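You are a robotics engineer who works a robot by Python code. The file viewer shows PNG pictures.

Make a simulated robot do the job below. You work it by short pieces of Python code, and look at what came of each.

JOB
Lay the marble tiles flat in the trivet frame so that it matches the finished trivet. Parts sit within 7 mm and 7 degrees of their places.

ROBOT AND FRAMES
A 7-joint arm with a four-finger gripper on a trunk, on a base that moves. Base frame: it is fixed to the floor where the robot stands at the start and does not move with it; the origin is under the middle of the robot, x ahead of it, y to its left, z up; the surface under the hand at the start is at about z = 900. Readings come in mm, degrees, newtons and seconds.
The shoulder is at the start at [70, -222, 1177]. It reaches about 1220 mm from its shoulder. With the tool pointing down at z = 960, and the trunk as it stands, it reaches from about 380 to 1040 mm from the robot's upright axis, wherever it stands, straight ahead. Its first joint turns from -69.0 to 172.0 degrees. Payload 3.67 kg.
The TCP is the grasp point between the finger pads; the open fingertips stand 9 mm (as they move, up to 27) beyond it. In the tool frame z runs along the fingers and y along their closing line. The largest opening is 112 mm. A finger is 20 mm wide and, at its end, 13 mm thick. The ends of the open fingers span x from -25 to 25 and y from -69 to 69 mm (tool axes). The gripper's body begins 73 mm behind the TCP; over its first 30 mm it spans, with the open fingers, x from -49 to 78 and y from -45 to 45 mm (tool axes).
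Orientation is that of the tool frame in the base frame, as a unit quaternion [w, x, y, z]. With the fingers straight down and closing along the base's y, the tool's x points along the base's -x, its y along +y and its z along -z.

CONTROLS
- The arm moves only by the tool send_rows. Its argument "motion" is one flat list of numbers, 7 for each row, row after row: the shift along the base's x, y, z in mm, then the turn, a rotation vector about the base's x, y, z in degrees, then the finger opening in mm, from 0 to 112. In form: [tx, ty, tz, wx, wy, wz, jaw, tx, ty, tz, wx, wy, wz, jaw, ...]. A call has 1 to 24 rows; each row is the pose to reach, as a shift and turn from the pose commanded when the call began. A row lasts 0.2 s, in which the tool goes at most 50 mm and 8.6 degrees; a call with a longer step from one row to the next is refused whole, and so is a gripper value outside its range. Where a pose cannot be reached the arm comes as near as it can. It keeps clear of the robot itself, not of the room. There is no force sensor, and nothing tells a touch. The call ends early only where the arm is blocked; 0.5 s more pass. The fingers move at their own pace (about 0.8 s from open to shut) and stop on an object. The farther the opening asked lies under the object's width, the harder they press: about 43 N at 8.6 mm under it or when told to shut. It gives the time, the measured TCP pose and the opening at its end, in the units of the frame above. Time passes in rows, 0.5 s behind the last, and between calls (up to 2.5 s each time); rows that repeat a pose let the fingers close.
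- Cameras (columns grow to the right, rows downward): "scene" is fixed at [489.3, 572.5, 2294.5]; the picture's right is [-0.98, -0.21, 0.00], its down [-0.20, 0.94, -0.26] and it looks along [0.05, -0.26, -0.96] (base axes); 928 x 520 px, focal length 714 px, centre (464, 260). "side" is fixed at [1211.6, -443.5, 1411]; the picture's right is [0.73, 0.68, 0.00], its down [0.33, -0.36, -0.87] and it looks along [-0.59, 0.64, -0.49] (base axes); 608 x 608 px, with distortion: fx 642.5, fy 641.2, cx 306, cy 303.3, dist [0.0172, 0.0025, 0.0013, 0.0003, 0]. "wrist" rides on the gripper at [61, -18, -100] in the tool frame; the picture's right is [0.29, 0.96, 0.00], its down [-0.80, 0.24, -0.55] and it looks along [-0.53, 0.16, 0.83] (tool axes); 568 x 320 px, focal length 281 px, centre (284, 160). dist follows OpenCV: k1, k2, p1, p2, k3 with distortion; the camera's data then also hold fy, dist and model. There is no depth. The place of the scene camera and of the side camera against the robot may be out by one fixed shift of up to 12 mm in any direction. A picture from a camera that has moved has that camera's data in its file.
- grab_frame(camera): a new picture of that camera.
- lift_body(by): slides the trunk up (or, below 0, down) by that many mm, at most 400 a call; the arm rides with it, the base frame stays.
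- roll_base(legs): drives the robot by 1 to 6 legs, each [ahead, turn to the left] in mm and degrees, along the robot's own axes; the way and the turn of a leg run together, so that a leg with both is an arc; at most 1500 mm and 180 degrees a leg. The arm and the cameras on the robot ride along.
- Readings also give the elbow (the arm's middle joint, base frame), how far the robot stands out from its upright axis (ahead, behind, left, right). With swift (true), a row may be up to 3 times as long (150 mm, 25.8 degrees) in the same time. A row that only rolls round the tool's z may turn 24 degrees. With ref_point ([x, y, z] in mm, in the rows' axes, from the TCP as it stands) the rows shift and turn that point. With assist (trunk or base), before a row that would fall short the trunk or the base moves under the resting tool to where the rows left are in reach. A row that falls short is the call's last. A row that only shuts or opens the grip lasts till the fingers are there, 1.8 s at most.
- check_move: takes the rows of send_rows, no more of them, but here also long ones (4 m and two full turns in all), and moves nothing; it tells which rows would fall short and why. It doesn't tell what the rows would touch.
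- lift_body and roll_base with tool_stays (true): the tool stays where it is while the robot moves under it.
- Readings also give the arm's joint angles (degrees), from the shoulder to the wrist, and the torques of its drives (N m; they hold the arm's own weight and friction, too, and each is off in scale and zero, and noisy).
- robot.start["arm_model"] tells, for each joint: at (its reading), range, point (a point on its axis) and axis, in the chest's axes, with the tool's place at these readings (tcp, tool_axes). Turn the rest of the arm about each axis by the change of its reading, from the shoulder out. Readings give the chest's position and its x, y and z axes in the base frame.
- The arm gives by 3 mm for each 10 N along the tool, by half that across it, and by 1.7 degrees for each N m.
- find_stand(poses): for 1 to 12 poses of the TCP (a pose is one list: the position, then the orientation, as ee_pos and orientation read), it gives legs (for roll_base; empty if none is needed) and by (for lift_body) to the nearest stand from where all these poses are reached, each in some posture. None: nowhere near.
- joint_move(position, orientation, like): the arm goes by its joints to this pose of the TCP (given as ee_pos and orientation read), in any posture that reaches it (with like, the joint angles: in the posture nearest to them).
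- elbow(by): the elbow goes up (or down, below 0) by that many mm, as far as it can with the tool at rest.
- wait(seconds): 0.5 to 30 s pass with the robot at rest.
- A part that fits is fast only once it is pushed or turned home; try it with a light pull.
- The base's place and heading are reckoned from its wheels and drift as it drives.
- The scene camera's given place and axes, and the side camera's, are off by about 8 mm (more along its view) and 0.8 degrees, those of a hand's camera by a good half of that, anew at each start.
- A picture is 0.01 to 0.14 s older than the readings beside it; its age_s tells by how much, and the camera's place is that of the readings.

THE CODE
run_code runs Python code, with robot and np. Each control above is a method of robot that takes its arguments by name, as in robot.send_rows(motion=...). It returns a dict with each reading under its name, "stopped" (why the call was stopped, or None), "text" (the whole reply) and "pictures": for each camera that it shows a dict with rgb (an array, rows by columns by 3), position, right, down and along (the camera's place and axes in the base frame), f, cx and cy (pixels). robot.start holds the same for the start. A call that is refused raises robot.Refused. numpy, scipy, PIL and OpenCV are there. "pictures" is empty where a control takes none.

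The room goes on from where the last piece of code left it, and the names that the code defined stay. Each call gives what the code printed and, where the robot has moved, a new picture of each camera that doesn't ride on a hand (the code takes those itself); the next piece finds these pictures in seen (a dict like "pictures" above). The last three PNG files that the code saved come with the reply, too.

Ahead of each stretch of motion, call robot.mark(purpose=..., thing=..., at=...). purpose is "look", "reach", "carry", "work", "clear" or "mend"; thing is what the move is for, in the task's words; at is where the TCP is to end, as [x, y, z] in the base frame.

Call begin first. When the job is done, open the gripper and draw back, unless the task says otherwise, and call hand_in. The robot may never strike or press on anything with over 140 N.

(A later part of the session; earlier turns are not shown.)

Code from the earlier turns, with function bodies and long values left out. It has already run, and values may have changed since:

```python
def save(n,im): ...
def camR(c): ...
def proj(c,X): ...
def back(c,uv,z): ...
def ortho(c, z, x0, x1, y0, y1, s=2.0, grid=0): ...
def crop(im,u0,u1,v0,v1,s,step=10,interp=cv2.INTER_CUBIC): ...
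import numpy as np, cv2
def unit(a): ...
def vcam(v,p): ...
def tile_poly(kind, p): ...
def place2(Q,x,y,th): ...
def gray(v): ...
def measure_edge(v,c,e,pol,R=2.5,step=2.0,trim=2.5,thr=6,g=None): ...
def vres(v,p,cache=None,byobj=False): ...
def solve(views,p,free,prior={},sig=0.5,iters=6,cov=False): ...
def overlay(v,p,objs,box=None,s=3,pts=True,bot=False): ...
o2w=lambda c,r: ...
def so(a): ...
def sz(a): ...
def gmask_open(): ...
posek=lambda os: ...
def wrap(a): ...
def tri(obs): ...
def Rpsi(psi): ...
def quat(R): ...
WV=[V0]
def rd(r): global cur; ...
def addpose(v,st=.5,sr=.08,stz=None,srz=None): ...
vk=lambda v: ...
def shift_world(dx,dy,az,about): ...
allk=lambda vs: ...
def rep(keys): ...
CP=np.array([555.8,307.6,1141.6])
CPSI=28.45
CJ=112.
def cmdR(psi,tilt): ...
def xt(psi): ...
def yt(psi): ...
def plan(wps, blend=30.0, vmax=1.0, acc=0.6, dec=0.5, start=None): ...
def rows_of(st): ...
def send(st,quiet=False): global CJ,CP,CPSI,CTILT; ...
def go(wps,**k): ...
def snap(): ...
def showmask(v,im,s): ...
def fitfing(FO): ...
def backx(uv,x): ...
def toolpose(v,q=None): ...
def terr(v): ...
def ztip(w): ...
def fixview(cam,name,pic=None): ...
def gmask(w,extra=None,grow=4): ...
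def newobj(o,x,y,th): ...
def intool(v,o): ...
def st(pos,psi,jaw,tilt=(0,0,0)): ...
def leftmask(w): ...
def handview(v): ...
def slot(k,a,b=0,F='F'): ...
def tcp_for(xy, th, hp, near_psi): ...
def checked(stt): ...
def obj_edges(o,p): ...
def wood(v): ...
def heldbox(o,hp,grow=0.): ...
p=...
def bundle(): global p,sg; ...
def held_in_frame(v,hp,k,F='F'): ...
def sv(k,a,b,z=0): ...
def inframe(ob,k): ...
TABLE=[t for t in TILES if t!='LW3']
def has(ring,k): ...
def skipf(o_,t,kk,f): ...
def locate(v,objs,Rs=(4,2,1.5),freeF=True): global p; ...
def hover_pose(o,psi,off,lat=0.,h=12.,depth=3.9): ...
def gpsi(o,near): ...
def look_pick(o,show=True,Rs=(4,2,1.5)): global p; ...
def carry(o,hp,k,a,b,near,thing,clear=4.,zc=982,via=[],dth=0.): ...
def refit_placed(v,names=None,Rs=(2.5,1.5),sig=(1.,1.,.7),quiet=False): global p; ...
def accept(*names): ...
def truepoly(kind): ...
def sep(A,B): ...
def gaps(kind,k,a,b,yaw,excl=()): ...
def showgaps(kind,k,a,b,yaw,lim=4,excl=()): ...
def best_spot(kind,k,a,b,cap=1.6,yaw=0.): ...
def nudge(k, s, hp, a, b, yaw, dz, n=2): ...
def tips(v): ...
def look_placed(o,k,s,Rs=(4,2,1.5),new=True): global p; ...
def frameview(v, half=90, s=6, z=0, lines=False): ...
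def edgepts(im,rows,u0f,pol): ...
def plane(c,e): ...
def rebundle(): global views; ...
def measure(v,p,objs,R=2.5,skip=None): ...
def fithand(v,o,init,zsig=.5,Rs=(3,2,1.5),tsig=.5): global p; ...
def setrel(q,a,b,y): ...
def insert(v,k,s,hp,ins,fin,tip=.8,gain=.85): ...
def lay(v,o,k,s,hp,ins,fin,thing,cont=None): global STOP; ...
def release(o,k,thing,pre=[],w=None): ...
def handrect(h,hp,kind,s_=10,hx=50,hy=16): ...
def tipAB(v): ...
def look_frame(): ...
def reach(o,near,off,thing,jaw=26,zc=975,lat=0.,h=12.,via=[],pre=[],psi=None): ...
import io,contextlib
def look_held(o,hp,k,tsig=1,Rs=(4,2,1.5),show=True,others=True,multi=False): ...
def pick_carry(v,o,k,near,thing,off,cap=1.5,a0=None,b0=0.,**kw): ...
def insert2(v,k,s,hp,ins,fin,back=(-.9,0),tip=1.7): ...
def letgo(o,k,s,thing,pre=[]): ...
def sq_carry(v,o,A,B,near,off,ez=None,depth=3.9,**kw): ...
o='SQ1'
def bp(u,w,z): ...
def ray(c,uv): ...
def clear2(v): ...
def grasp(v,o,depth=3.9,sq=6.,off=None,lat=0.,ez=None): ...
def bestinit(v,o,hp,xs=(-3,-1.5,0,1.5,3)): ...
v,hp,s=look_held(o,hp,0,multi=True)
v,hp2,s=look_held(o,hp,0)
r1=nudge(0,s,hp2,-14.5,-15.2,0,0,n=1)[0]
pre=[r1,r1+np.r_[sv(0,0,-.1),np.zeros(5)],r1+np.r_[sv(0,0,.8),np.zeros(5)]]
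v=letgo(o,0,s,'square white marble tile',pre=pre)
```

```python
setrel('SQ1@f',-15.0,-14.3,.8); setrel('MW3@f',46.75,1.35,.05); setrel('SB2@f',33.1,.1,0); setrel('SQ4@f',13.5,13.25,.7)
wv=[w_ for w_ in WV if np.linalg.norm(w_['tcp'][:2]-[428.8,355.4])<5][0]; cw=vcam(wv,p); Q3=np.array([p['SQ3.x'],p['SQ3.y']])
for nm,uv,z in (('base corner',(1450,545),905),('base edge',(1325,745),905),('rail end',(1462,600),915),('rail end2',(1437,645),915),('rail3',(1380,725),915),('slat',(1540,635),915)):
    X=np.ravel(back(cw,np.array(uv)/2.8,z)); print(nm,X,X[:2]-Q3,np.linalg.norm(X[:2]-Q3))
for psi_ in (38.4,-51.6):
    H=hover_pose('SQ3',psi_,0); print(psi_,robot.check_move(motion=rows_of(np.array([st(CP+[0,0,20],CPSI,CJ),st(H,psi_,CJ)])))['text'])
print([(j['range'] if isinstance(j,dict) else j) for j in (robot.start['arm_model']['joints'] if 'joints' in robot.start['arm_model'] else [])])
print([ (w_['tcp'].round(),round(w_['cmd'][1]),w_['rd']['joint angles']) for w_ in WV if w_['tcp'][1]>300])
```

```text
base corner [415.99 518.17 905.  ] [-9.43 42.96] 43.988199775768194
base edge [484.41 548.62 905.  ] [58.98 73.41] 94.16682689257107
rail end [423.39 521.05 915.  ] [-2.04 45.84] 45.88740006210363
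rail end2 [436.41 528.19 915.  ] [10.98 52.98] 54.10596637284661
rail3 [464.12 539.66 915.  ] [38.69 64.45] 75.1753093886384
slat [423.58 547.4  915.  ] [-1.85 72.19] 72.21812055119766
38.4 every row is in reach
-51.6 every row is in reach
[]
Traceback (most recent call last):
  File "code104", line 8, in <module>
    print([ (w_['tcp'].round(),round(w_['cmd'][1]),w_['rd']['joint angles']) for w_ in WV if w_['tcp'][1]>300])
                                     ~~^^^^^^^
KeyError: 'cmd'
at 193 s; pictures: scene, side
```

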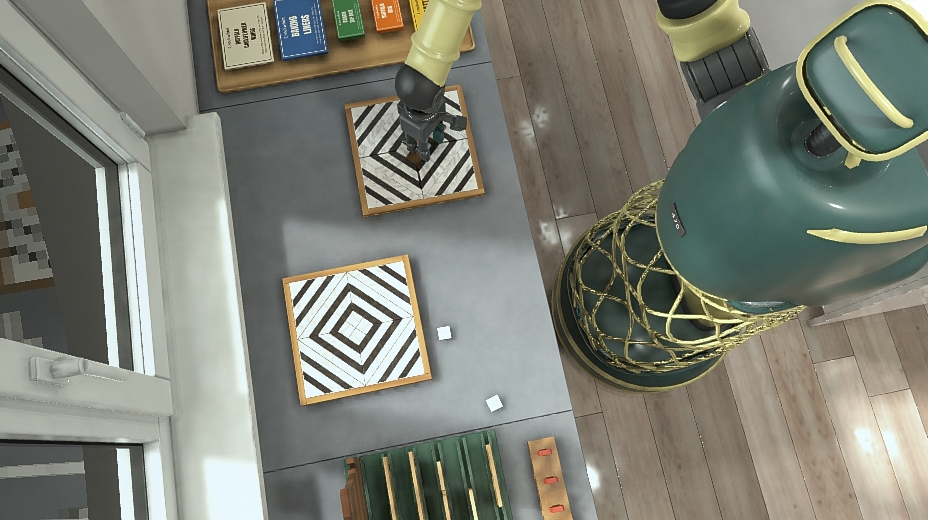

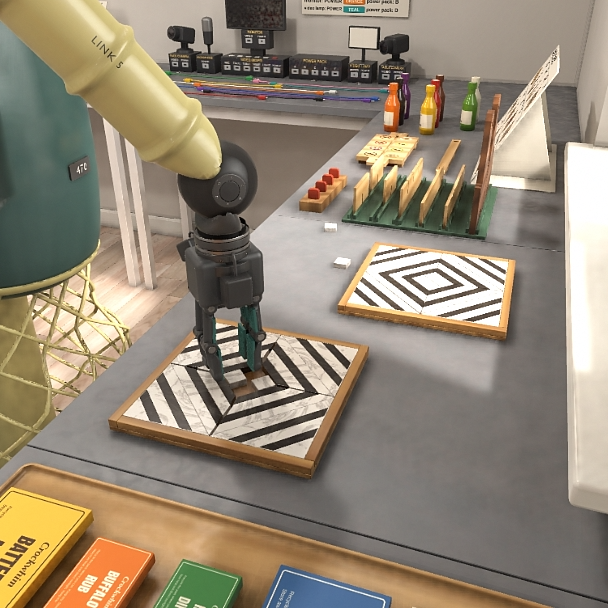

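```python
o='SQ3'; print(gpsi(o,38)); reach(o,38,0,'square white marble tile',jaw=CJ,h=14)
v=look_pick(o)
```

```text
38.40794601177848
t 195.7 rows 14 cmd [425.43 475.41 945.14] 38.41 read-cmd [0.17 0.79 1.36] [-0.11 -0.04 -0.23] jaw 37.1 q [126.4, -5.0, 51.2, 101.6, -51.8, -49.3, 68.8] chest 1176.4
SQ3 moved [-0.45  0.93  0.19] n 73 rms 0.33 0.32 in tool [ 0.04 -0.34 38.  ] yaw err 0.32 terr [-0.65  0.96  1.63] [ 0.09 -0.03 -0.13] sd z 0.33
at 196 s; pictures: scene, side, a.png
```

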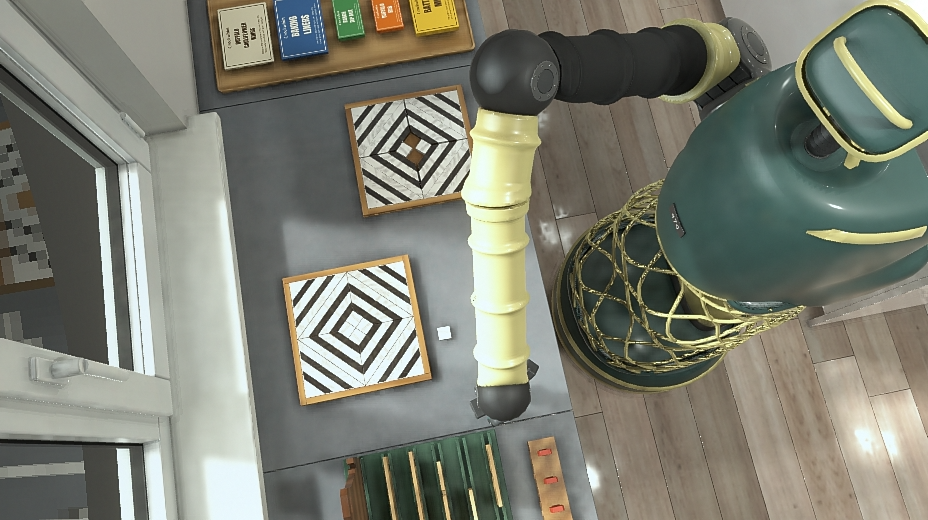

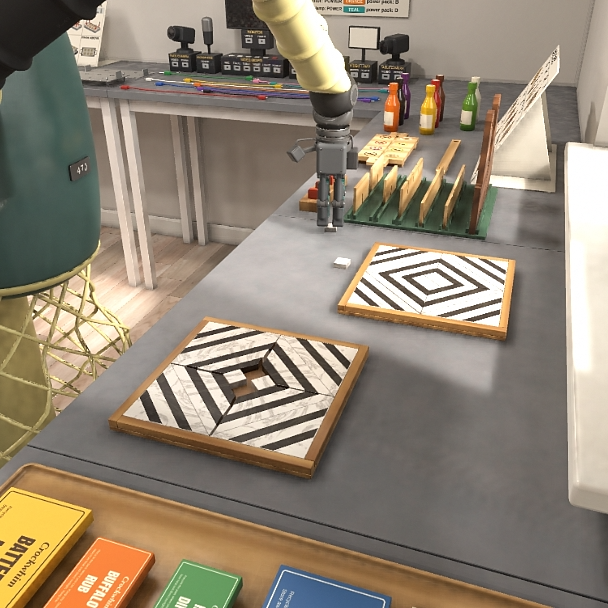

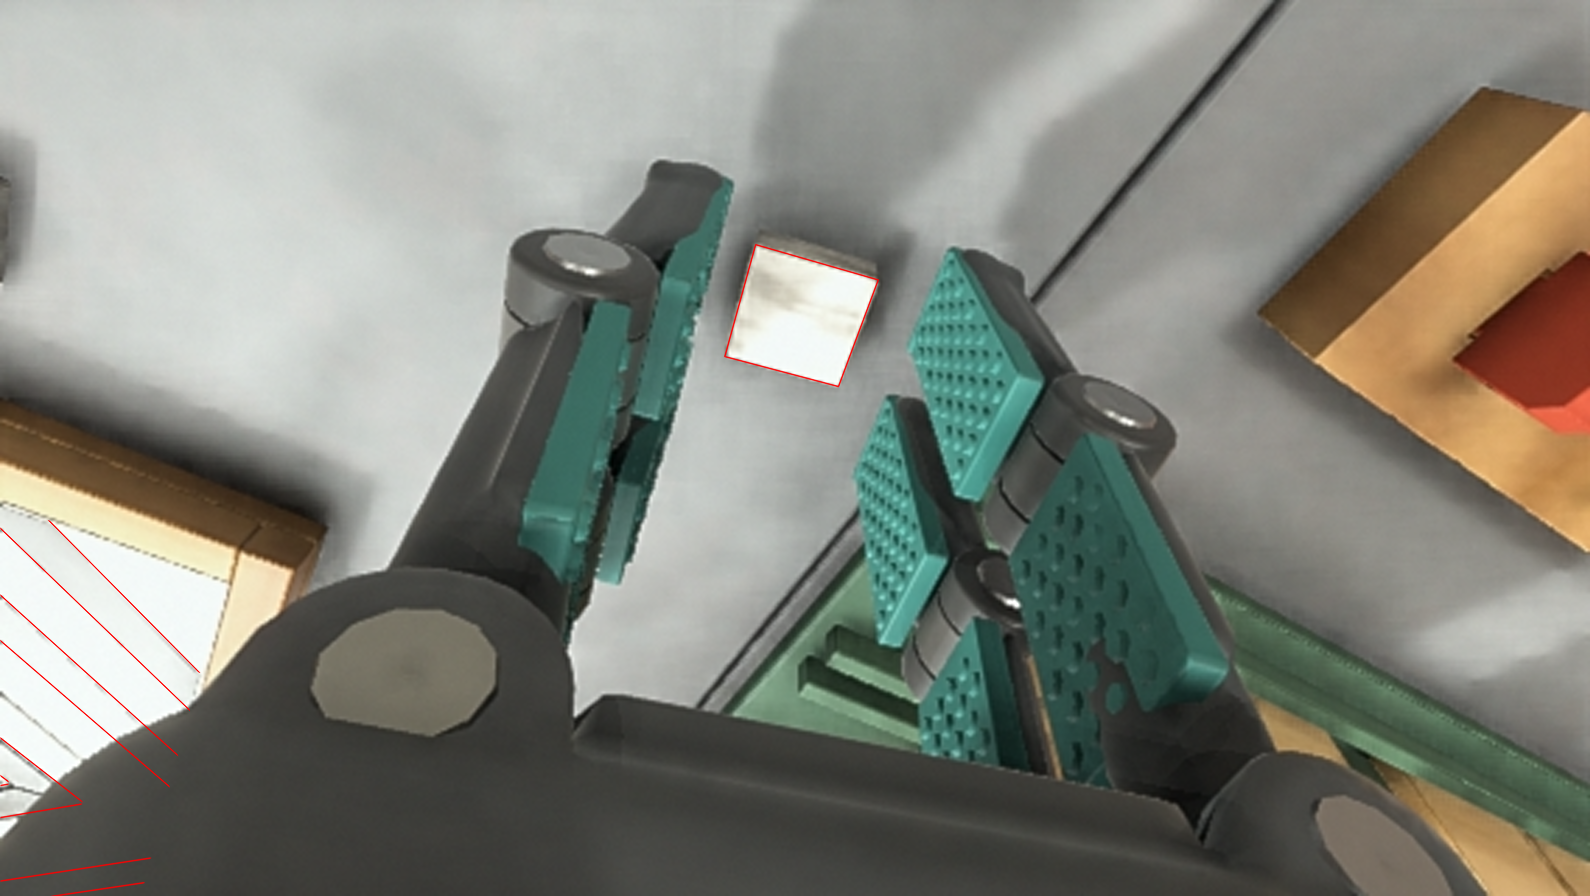

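```python
x=best_spot('SQ',0,12.2,-12.8,cap=2.5)
v,hp,s=sq_carry(v,o,x[0],x[1],69,0,ez=1.0)
```

```text
gaps at [ 11.94 -12.97   0.  ] {'SB2@f': 2.0, 'SB4@f': 2.63, 'SQ4@f': 2.0, 'SQ1@f': 2.71}
t 197.3 rows 4 cmd [425.61 475.12 930.74] 38.73 read-cmd [-0.01  2.58  1.16] [-0.15  0.07 -0.08] jaw 23.9 q [125.6, -5.7, 50.3, 101.6, -52.2, -48.1, 68.6] chest 1176.3
t 201.1 rows 17 cmd [705.25 -12.45 952.54] 68.96 read-cmd [ 0.35  0.25 -0.34] [-0.38  0.15 -0.4 ] jaw 23.9 q [140.5, 53.0, 25.6, 120.7, -73.8, -60.2, 6.6] chest 1177.6
starts [(33, -3.23), (48, -0.19), (48, -0.17), (48, -0.15), (17, 2.98)]
in hand x,y,th,ztop,roll,pitch [ -0.17  -0.32 -90.12 -23.03  -0.02  -0.23] rms 0.31 [ 0 15 18 15]
dF [ 0.12 -0.05 -0.01] nF 967 rms 0.27 terr [-1.48 -1.23  0.51] [-0.13  0.07 -0.28]
HELD a,b,yaw,top,lean a,lean b [ 11.24 -14.7   -0.4   12.98  -0.    -0.08] tips over frame 9.15
   MW1@f k 0 was [46.9  1.3 -0.1] seen [46.88  1.4  -0.08] n [29  0  0 22] rms 0.1
   MW2@f k 1 was [46.95 -0.8   0.1 ] seen [46.83 -0.8   0.09] n [22  0 19  0] rms 0.14
   MW3@f k 3 was [46.75  1.35  0.05] seen [47.27  1.15  0.08] n [106  23  70  20] rms 0.17
   MW4@f k 2 was [47.05  0.9  -0.15] seen [46.85  0.75  0.08] n [28 20 11  0] rms 0.27
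   SB2@f k 3 was [33.1  0.1  0. ] seen [34.06  0.1  -0.08] n [ 0  0 14  0] rms 0.11
   SQ4@f k 0 was [13.5  13.25  0.7 ] seen [13.87 13.31  0.71] n [ 0 11 10  0] rms 0.08
gaps at [ 11.24 -14.7   -0.4 ] {'SB2@f': 0.18, 'SB4@f': 3.25, 'SQ4@f': 3.66, 'SQ1@f': 1.91}
at 201 s; pictures: scene, side, a.png, b.png, c.png
```

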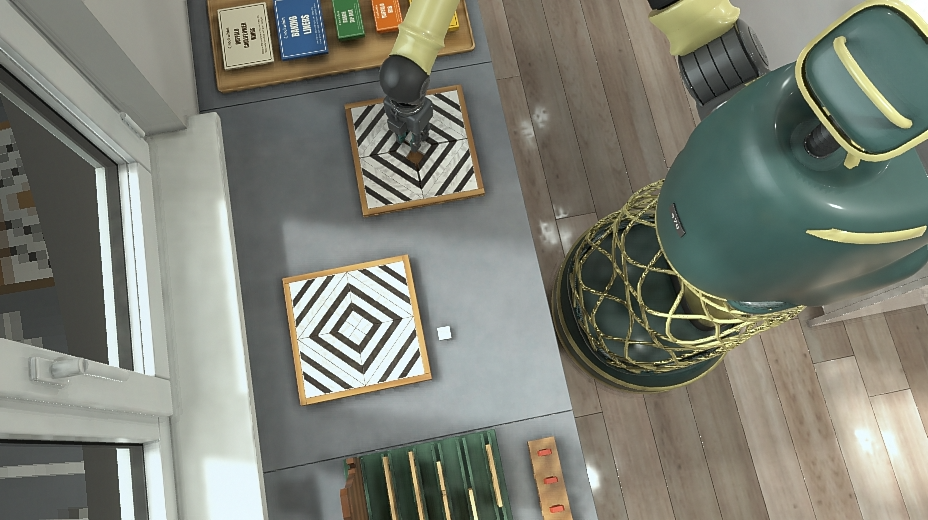

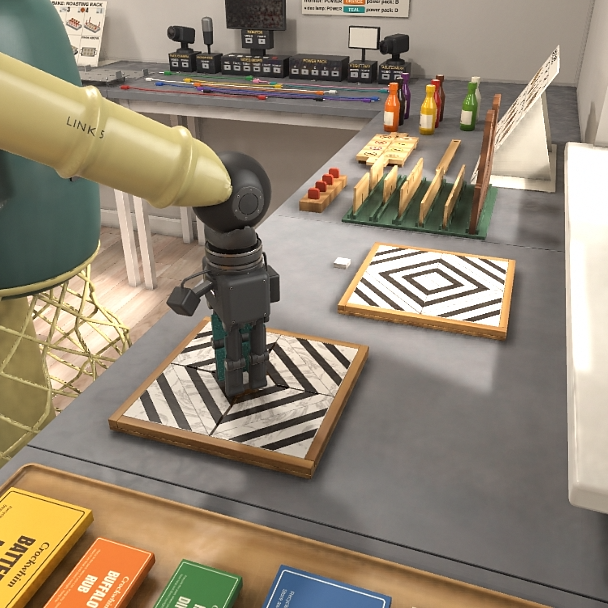

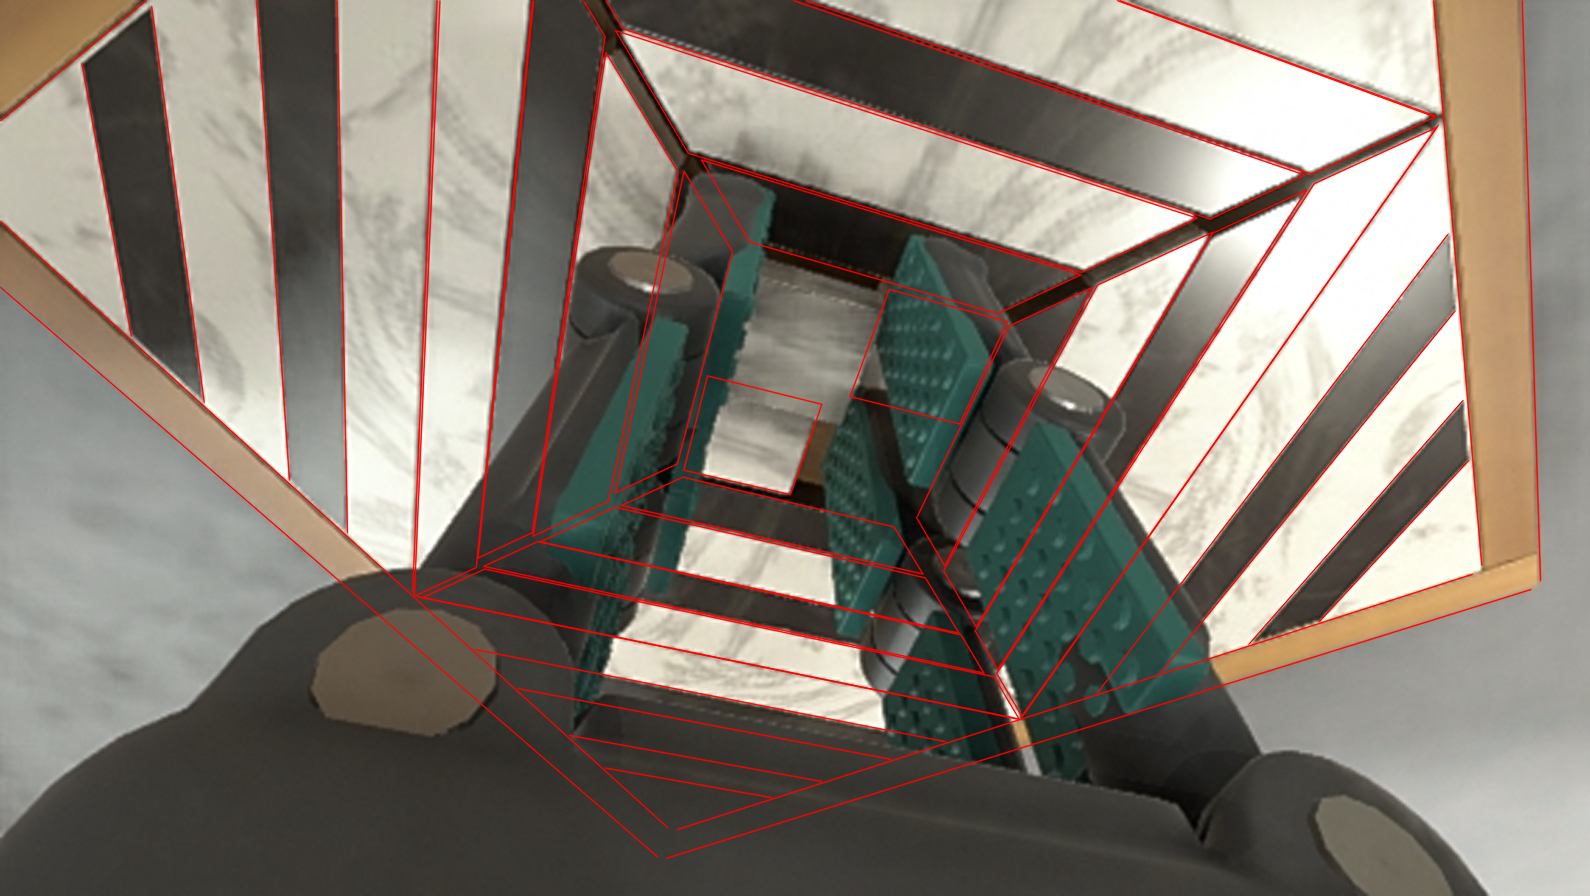

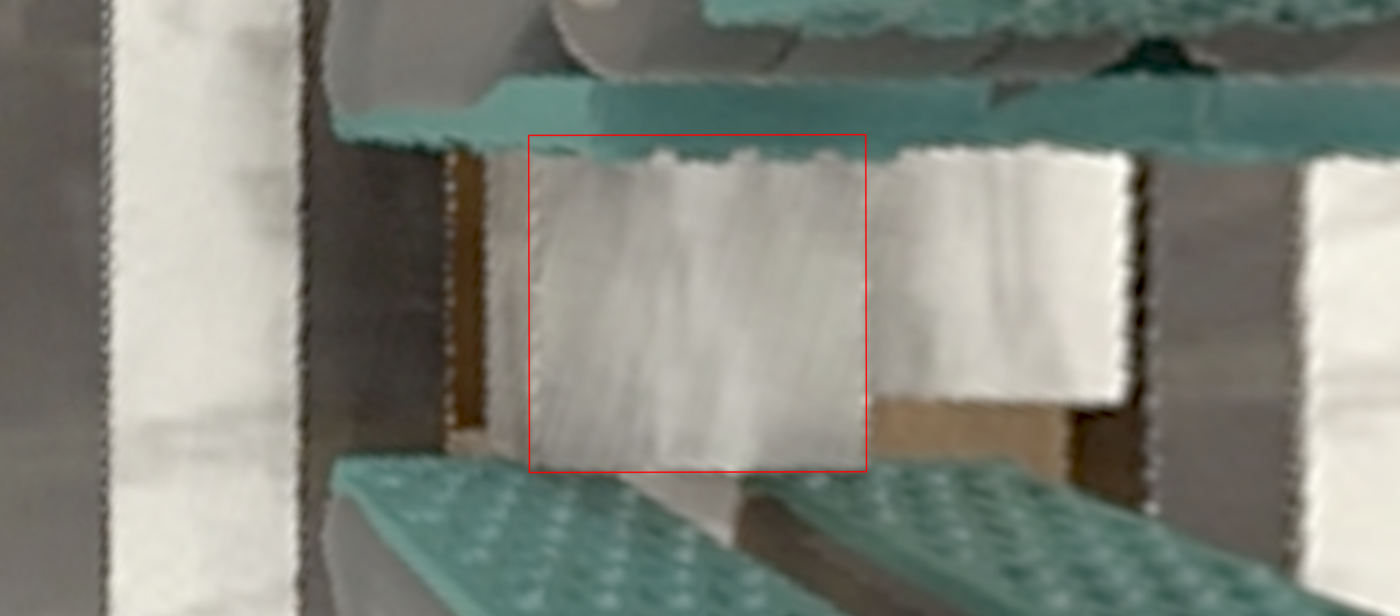

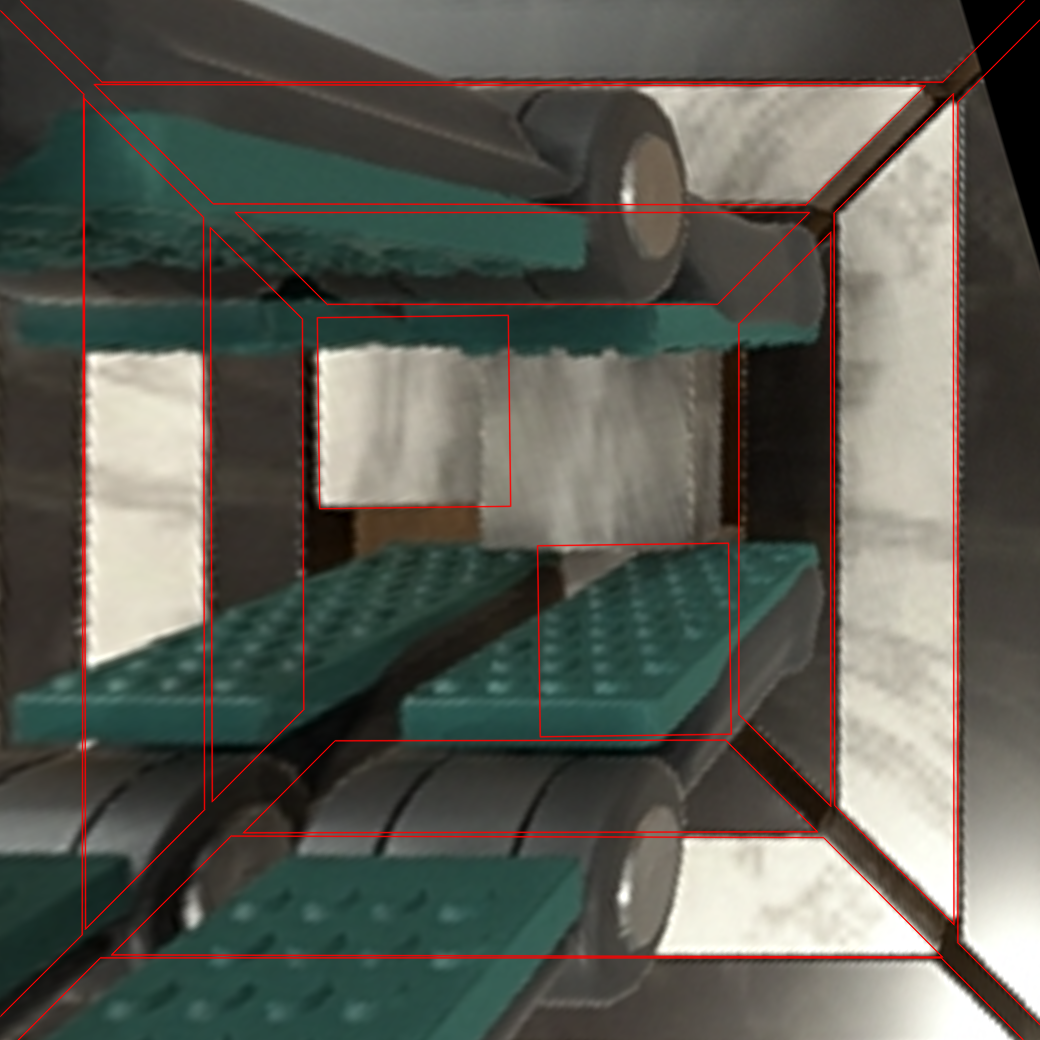

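```python
send(insert(v,0,s,hp,(12.2,-13.3,0),(12.5,-13.5,0),tip=1.3))
v,hp2,s=look_held(o,hp,0,others=False); showgaps('SQ',0,*s[:3]); print(cur['joint torques'])
assert s[3]<7.0 and tips(v)<2.8 and abs(hp2[3]-hp[3])<.8
v=letgo(o,0,s,'square white marble tile'); save('b.png',frameview(v,half=45,s=12))
```

```text
t 202.1 rows 3 cmd [706.85 -11.78 944.69] 69.36 read-cmd [1.05 0.58 1.51] [-0.13  0.19 -0.13] jaw 23.9 q [139.7, 52.7, 25.5, 120.5, -74.1, -59.4, 6.2] chest 1177.6
in hand x,y,th,ztop,roll,pitch [ -0.1   -0.32 -90.12 -23.1   -0.02  -0.15] rms 0.25 [ 0 16 19 17]
dF [ 0.06 -0.07 -0.  ] nF 946 rms 0.29 terr [-1.57 -0.34  0.84] [-0.05  0.08 -0.15]
HELD a,b,yaw,top,lean a,lean b [ 12.09 -12.59   0.12   5.39   0.04  -0.08] tips over frame 1.63
gaps at [ 12.09 -12.59   0.12] {'SB2@f': 2.35, 'SB4@f': 2.46, 'SQ4@f': 1.64, 'SQ1@f': 2.89}
[31.53, -22.16, 9.66, -4.2, 0.3, -0.2, 0.46]
t 203.3 rows 3 cmd [706.85 -11.78 956.69] 69.36 read-cmd [ 0.35 -0.12  1.71] [-0.04  0.25 -0.13] jaw 36.8 q [140.9, 52.9, 25.5, 120.5, -73.1, -60.2, 5.7] chest 1177.6
dF [ 0.18  0.1  -0.  ] nF 939 rms 0.28 terr [-1.68 -0.38  1.21] [ 0.1   0.05 -0.18]
   SQ3@f k 0 was [ 12.09 -12.59   0.12] seen [ 12.19 -12.45  -0.17] n [18 18 17 19] rms 0.28
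   LW3@f k 1 was [73.5  1.   0. ] seen [73.09  1.    0.18] n [38  0 40  0] rms 0.21
   LW2@f k 2 was [73.4 -0.  -0.1] seen [73.08 -0.29  0.01] n [69 20 45  0] rms 0.48
   LW4@f k 0 was [73.1   1.45  0.  ] seen [73.15  1.45  0.22] n [62  0 35  0] rms 0.37
   LW1@f k 3 was [73.44  0.04 -0.04] seen [73.87  0.67 -0.27] n [45  0 76 21] rms 0.3
   MW1@f k 0 was [46.9  1.3 -0.1] seen [46.92  1.39 -0.08] n [31  0  0 22] rms 0.1
   MW2@f k 1 was [46.95 -0.8   0.1 ] seen [46.84 -0.8   0.05] n [35  0 32  0] rms 0.13
   MW3@f k 3 was [46.75  1.35  0.05] seen [47.22  1.17  0.06] n [104  22  69  19] rms 0.17
   MW4@f k 2 was [47.05  0.9  -0.15] seen [46.82  0.74  0.05] n [29 19  9  0] rms 0.24
   SB2@f k 3 was [33.1  0.1  0. ] seen [32.91  0.1  -0.01] n [ 0  0 22  0] rms 0.35
   SQ4@f k 0 was [13.5  13.25  0.7 ] seen [13.97 13.4   0.8 ] n [14 16 14 18] rms 0.2
   SQ1@f k 0 was [-15.  -14.3   0.8] seen [-15.46 -14.54   0.85] n [17  8  0  4] rms 0.2
gaps at [ 12.19 -12.45  -0.17] {'SB2@f': 2.48, 'SB4@f': 2.34, 'SQ4@f': 1.45, 'SQ1@f': 2.93}
at 203 s; pictures: scene, side, a.png, c.png, b.png
```

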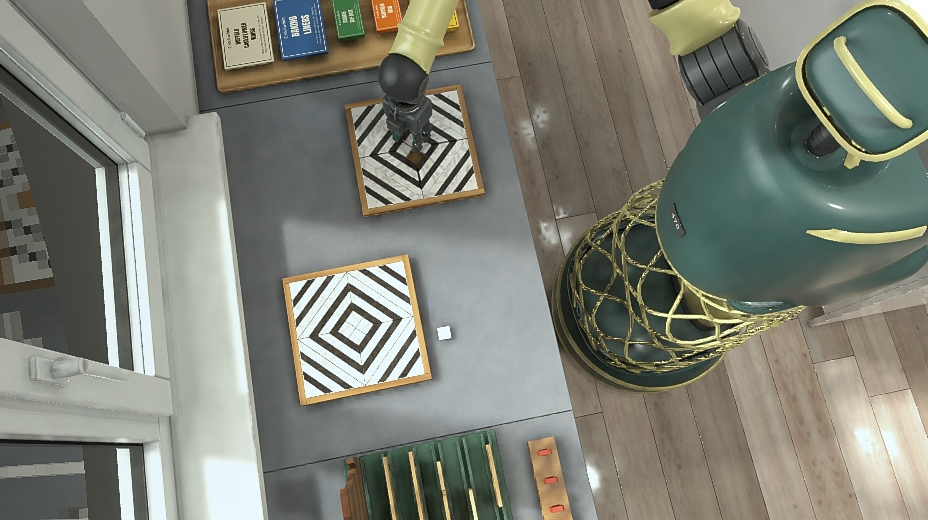

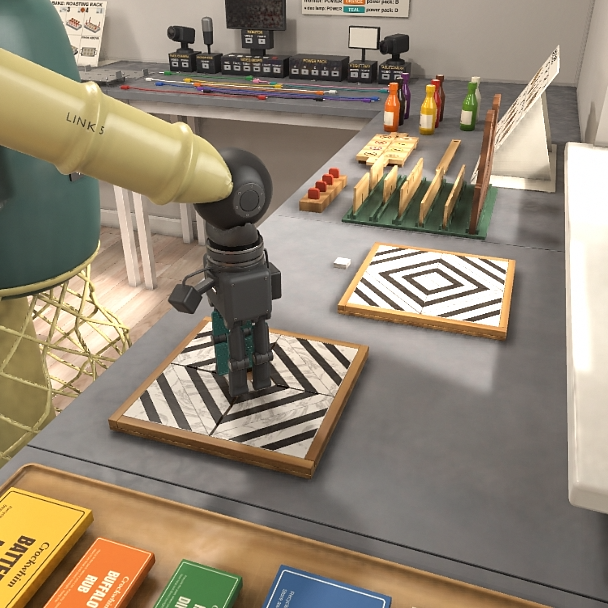

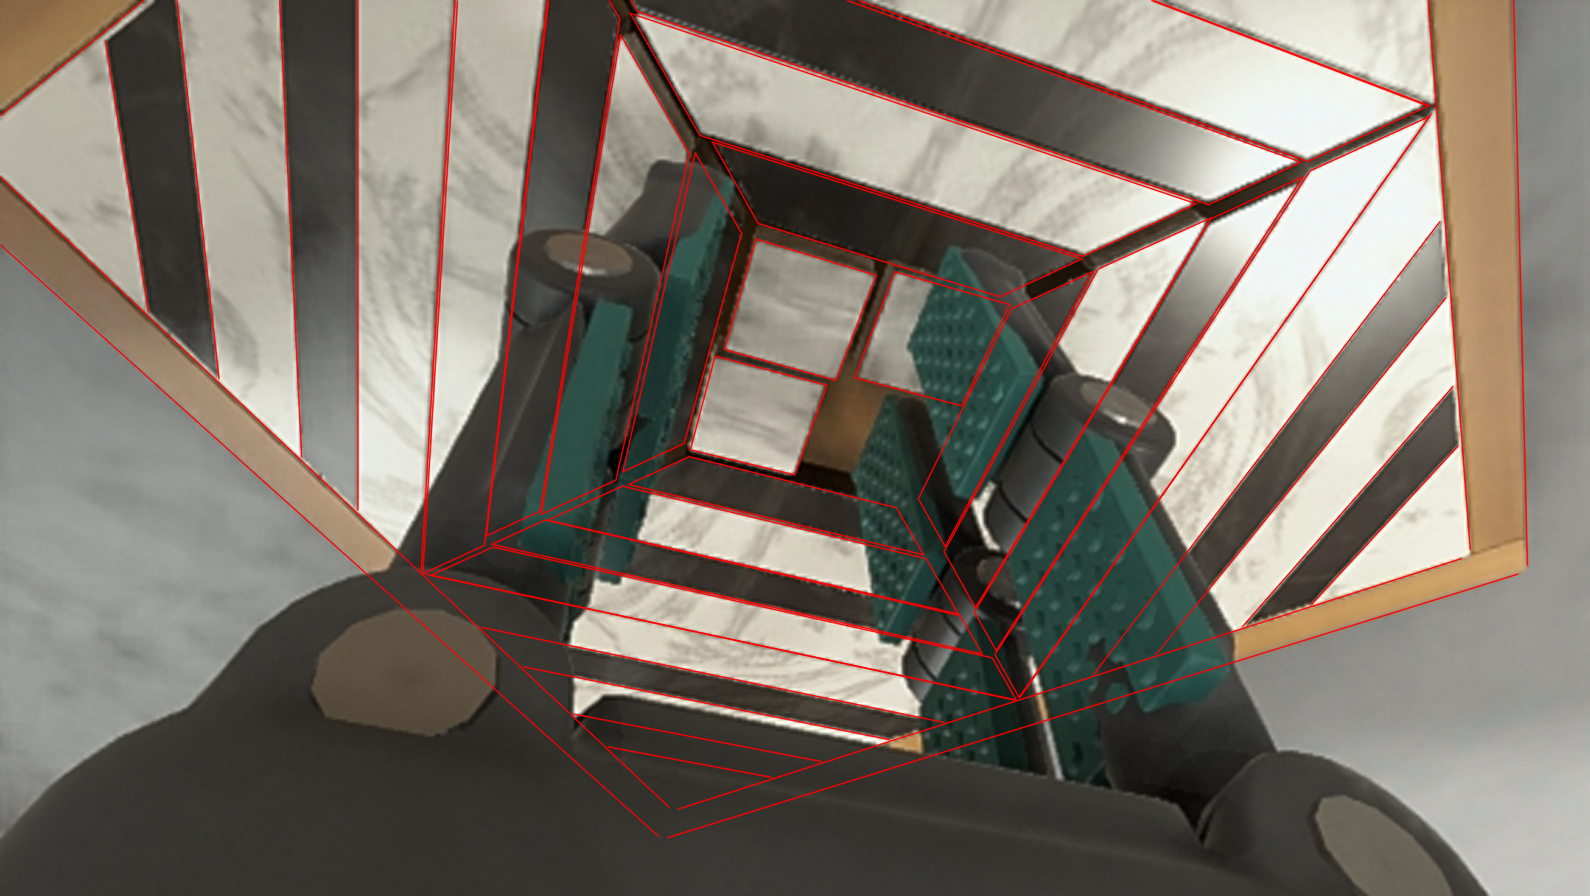

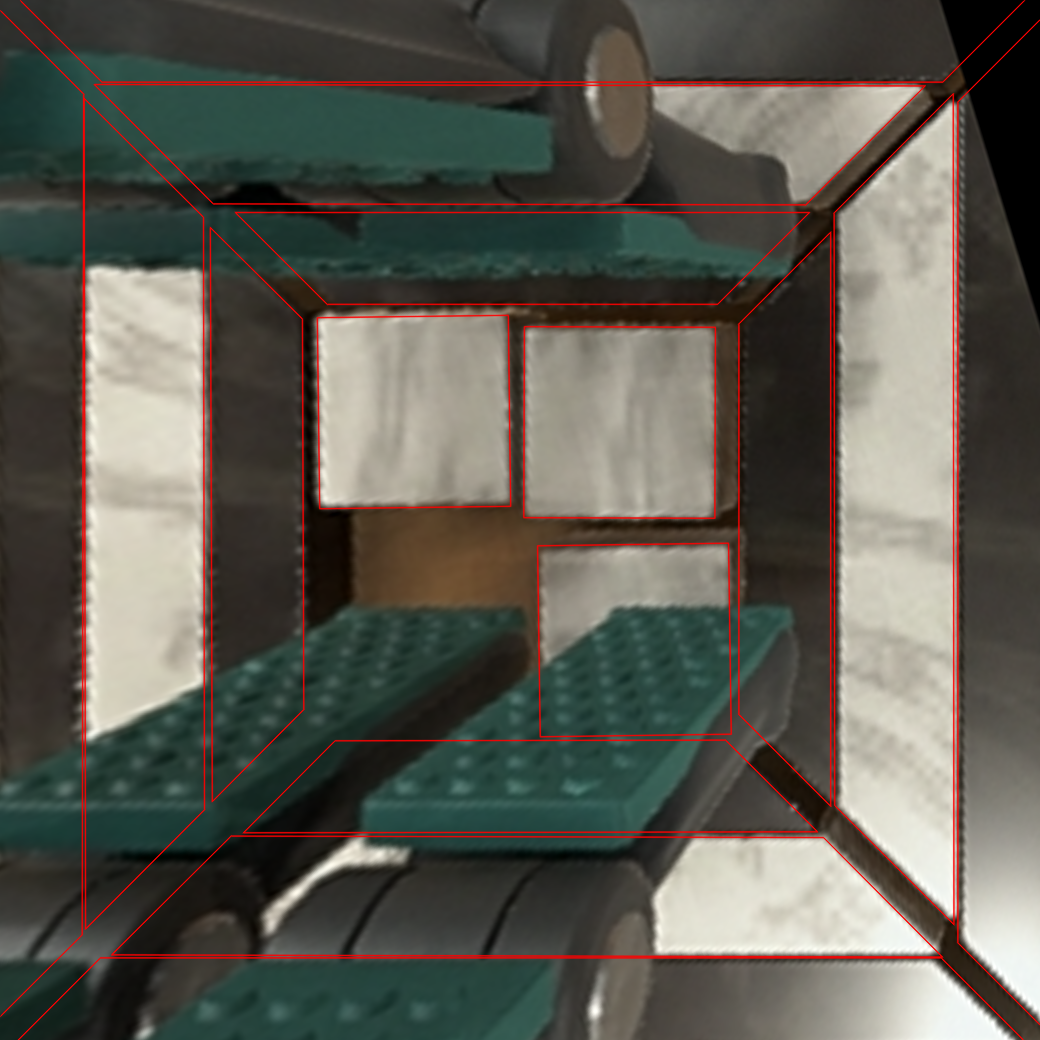

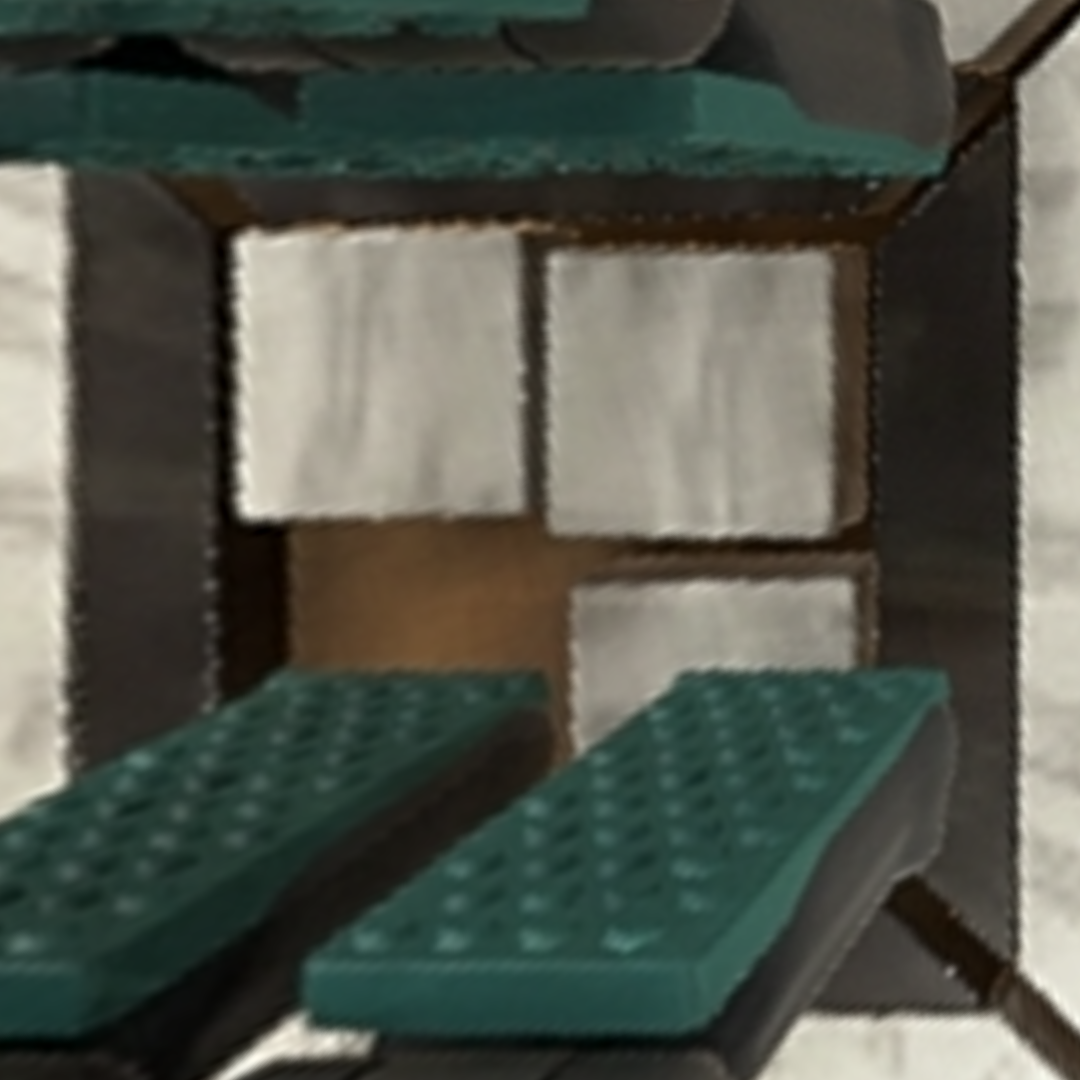

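```python
setrel('SQ4@f',13.7,13.3,.75); setrel('SQ1@f',-15.15,-14.4,.8)
o='SQ2'; print(gpsi(o,23), (np.array([p['G.x']-p['SQ2.x'],p['G.y']-p['SQ2.y']])@unit(p['G.th']+45))-p['r1']); reach(o,23,0,'square white marble tile',jaw=CJ,h=13)
v=look_pick(o)
```

```text
22.92753857775658 40.314131333991455
t 206.2 rows 12 cmd [548.76 365.46 944.14] 22.93 read-cmd [-0.86  0.34 -0.24] [-0.09 -0.14 -0.33] jaw 36.8 q [128.2, 7.8, 42.7, 107.6, -54.6, -47.1, 74.4] chest 1177.2
SQ2 moved [-0.14  0.28  0.01] n 73 rms 0.26 0.23 in tool [-2.   -0.08 35.79] yaw err 0.25 terr [-2.15 -0.63  0.41] [ 0.01 -0.21 -0.24] sd z 0.27
at 206 s; pictures: scene, side, a.png
```

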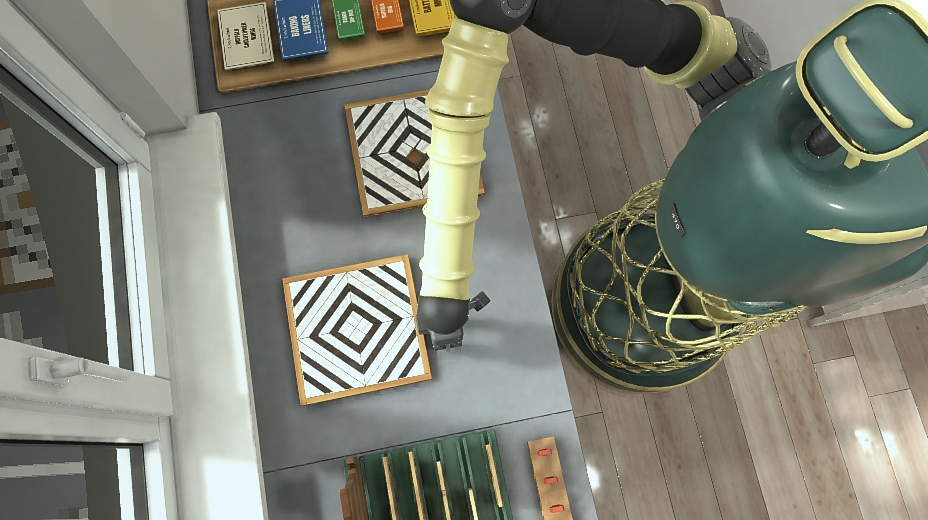

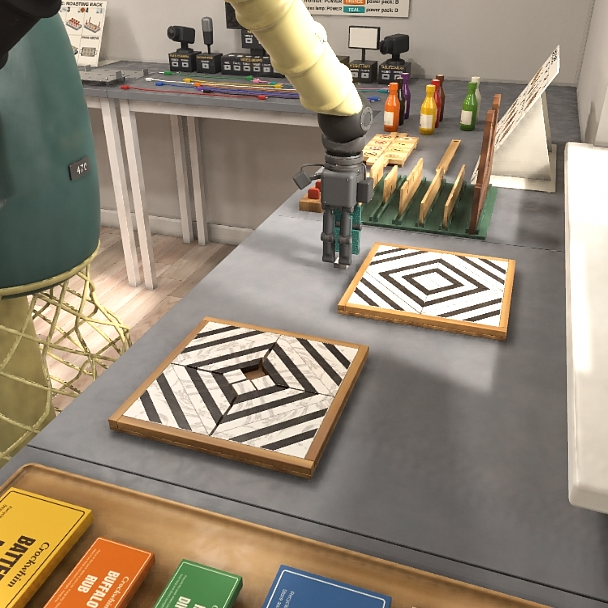

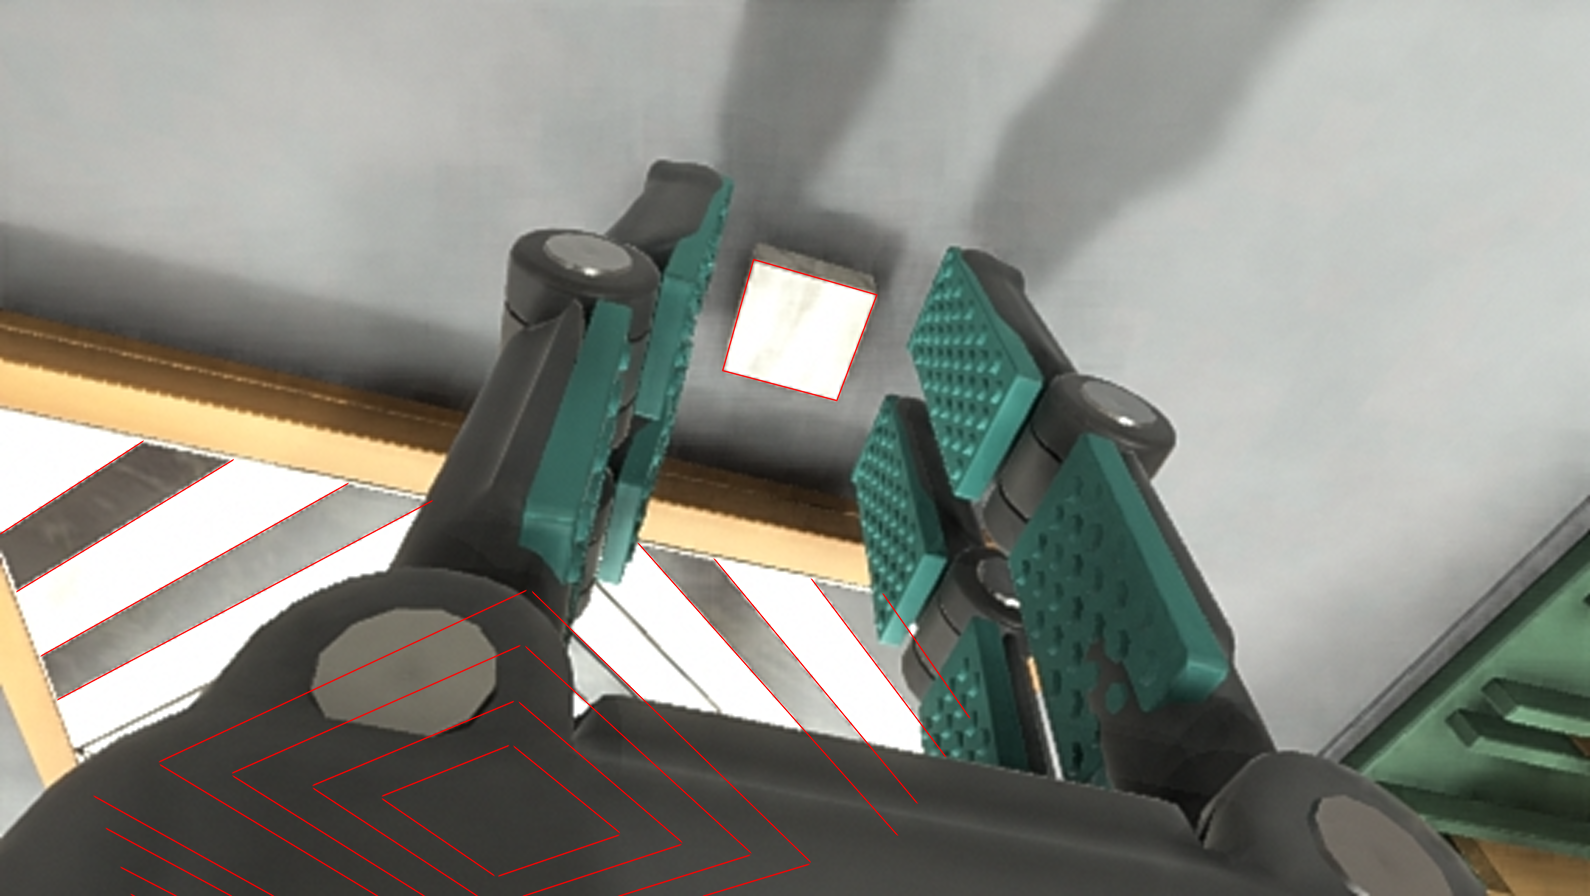

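```python
x=best_spot('SQ',0,-12.7,12.4,cap=2.8)
v,hp,s=sq_carry(v,o,x[0]+.6,x[1]+.9,-21,1.0,ez=.5)
```

```text
gaps at [-13.51  12.34   0.  ] {'SB1@f': 1.66, 'SB3@f': 2.3, 'SQ4@f': 2.99, 'SQ1@f': 2.49, 'SQ3@f': 1.66}
t 207.6 rows 4 cmd [549.72 365.77 931.23] 23.18 read-cmd [0.58 0.63 0.87] [ 0.02 -0.11 -0.11] jaw 24.5 q [127.0, 7.8, 42.5, 107.2, -55.6, -46.7, 74.3] chest 1176.7
t 210.5 rows 13 cmd [690.53  21.29 952.54] -21.04 read-cmd [ 1.17 -0.29 -0.44] [-0.18  0.27  0.18] jaw 24.5 q [145.7, 34.6, 12.8, 121.1, -58.8, -43.0, 90.4] chest 1175.4
starts [(23, -2.28), (42, -0.61), (42, -0.59), (17, 2.5), (16, 4.0)]
in hand x,y,th,ztop,roll,pitch [ -0.61  -0.24  -0.13 -22.93   0.01  -0.17] rms 0.24 [ 9 19 14  0]
dF [ 0.09 -0.15 -0.01] nF 768 rms 0.22 terr [-0.49 -0.46 -0.48] [-0.17  0.12  0.27]
HELD a,b,yaw,top,lean a,lean b [-14.9   12.5    0.14  12.1   -0.12   0.2 ] tips over frame 8.15
   MW1@f k 0 was [46.9  1.3 -0.1] seen [46.78  1.3  -0.05] n [23  0 19  0] rms 0.08
   MW2@f k 1 was [46.95 -0.8   0.1 ] seen [46.92 -0.92  0.08] n [19 17  0  0] rms 0.1
   MW3@f k 3 was [46.75  1.35  0.05] seen [46.78  1.31 -0.  ] n [73  0 33 23] rms 0.28
   MW4@f k 2 was [47.05  0.9  -0.15] seen [47.3   0.82 -0.14] n [93 18 75 20] rms 0.17
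   SQ4@f k 0 was [13.7  13.3   0.75] seen [13.46 13.58  0.76] n [13  4  0  0] rms 0.11
gaps at [-14.9   12.5    0.14] {'SB1@f': 0.29, 'SB3@f': 2.16, 'SQ4@f': 4.4, 'SQ1@f': 2.68, 'SQ3@f': 3.02}
at 211 s; pictures: scene, side, a.png, b.png, c.png
```

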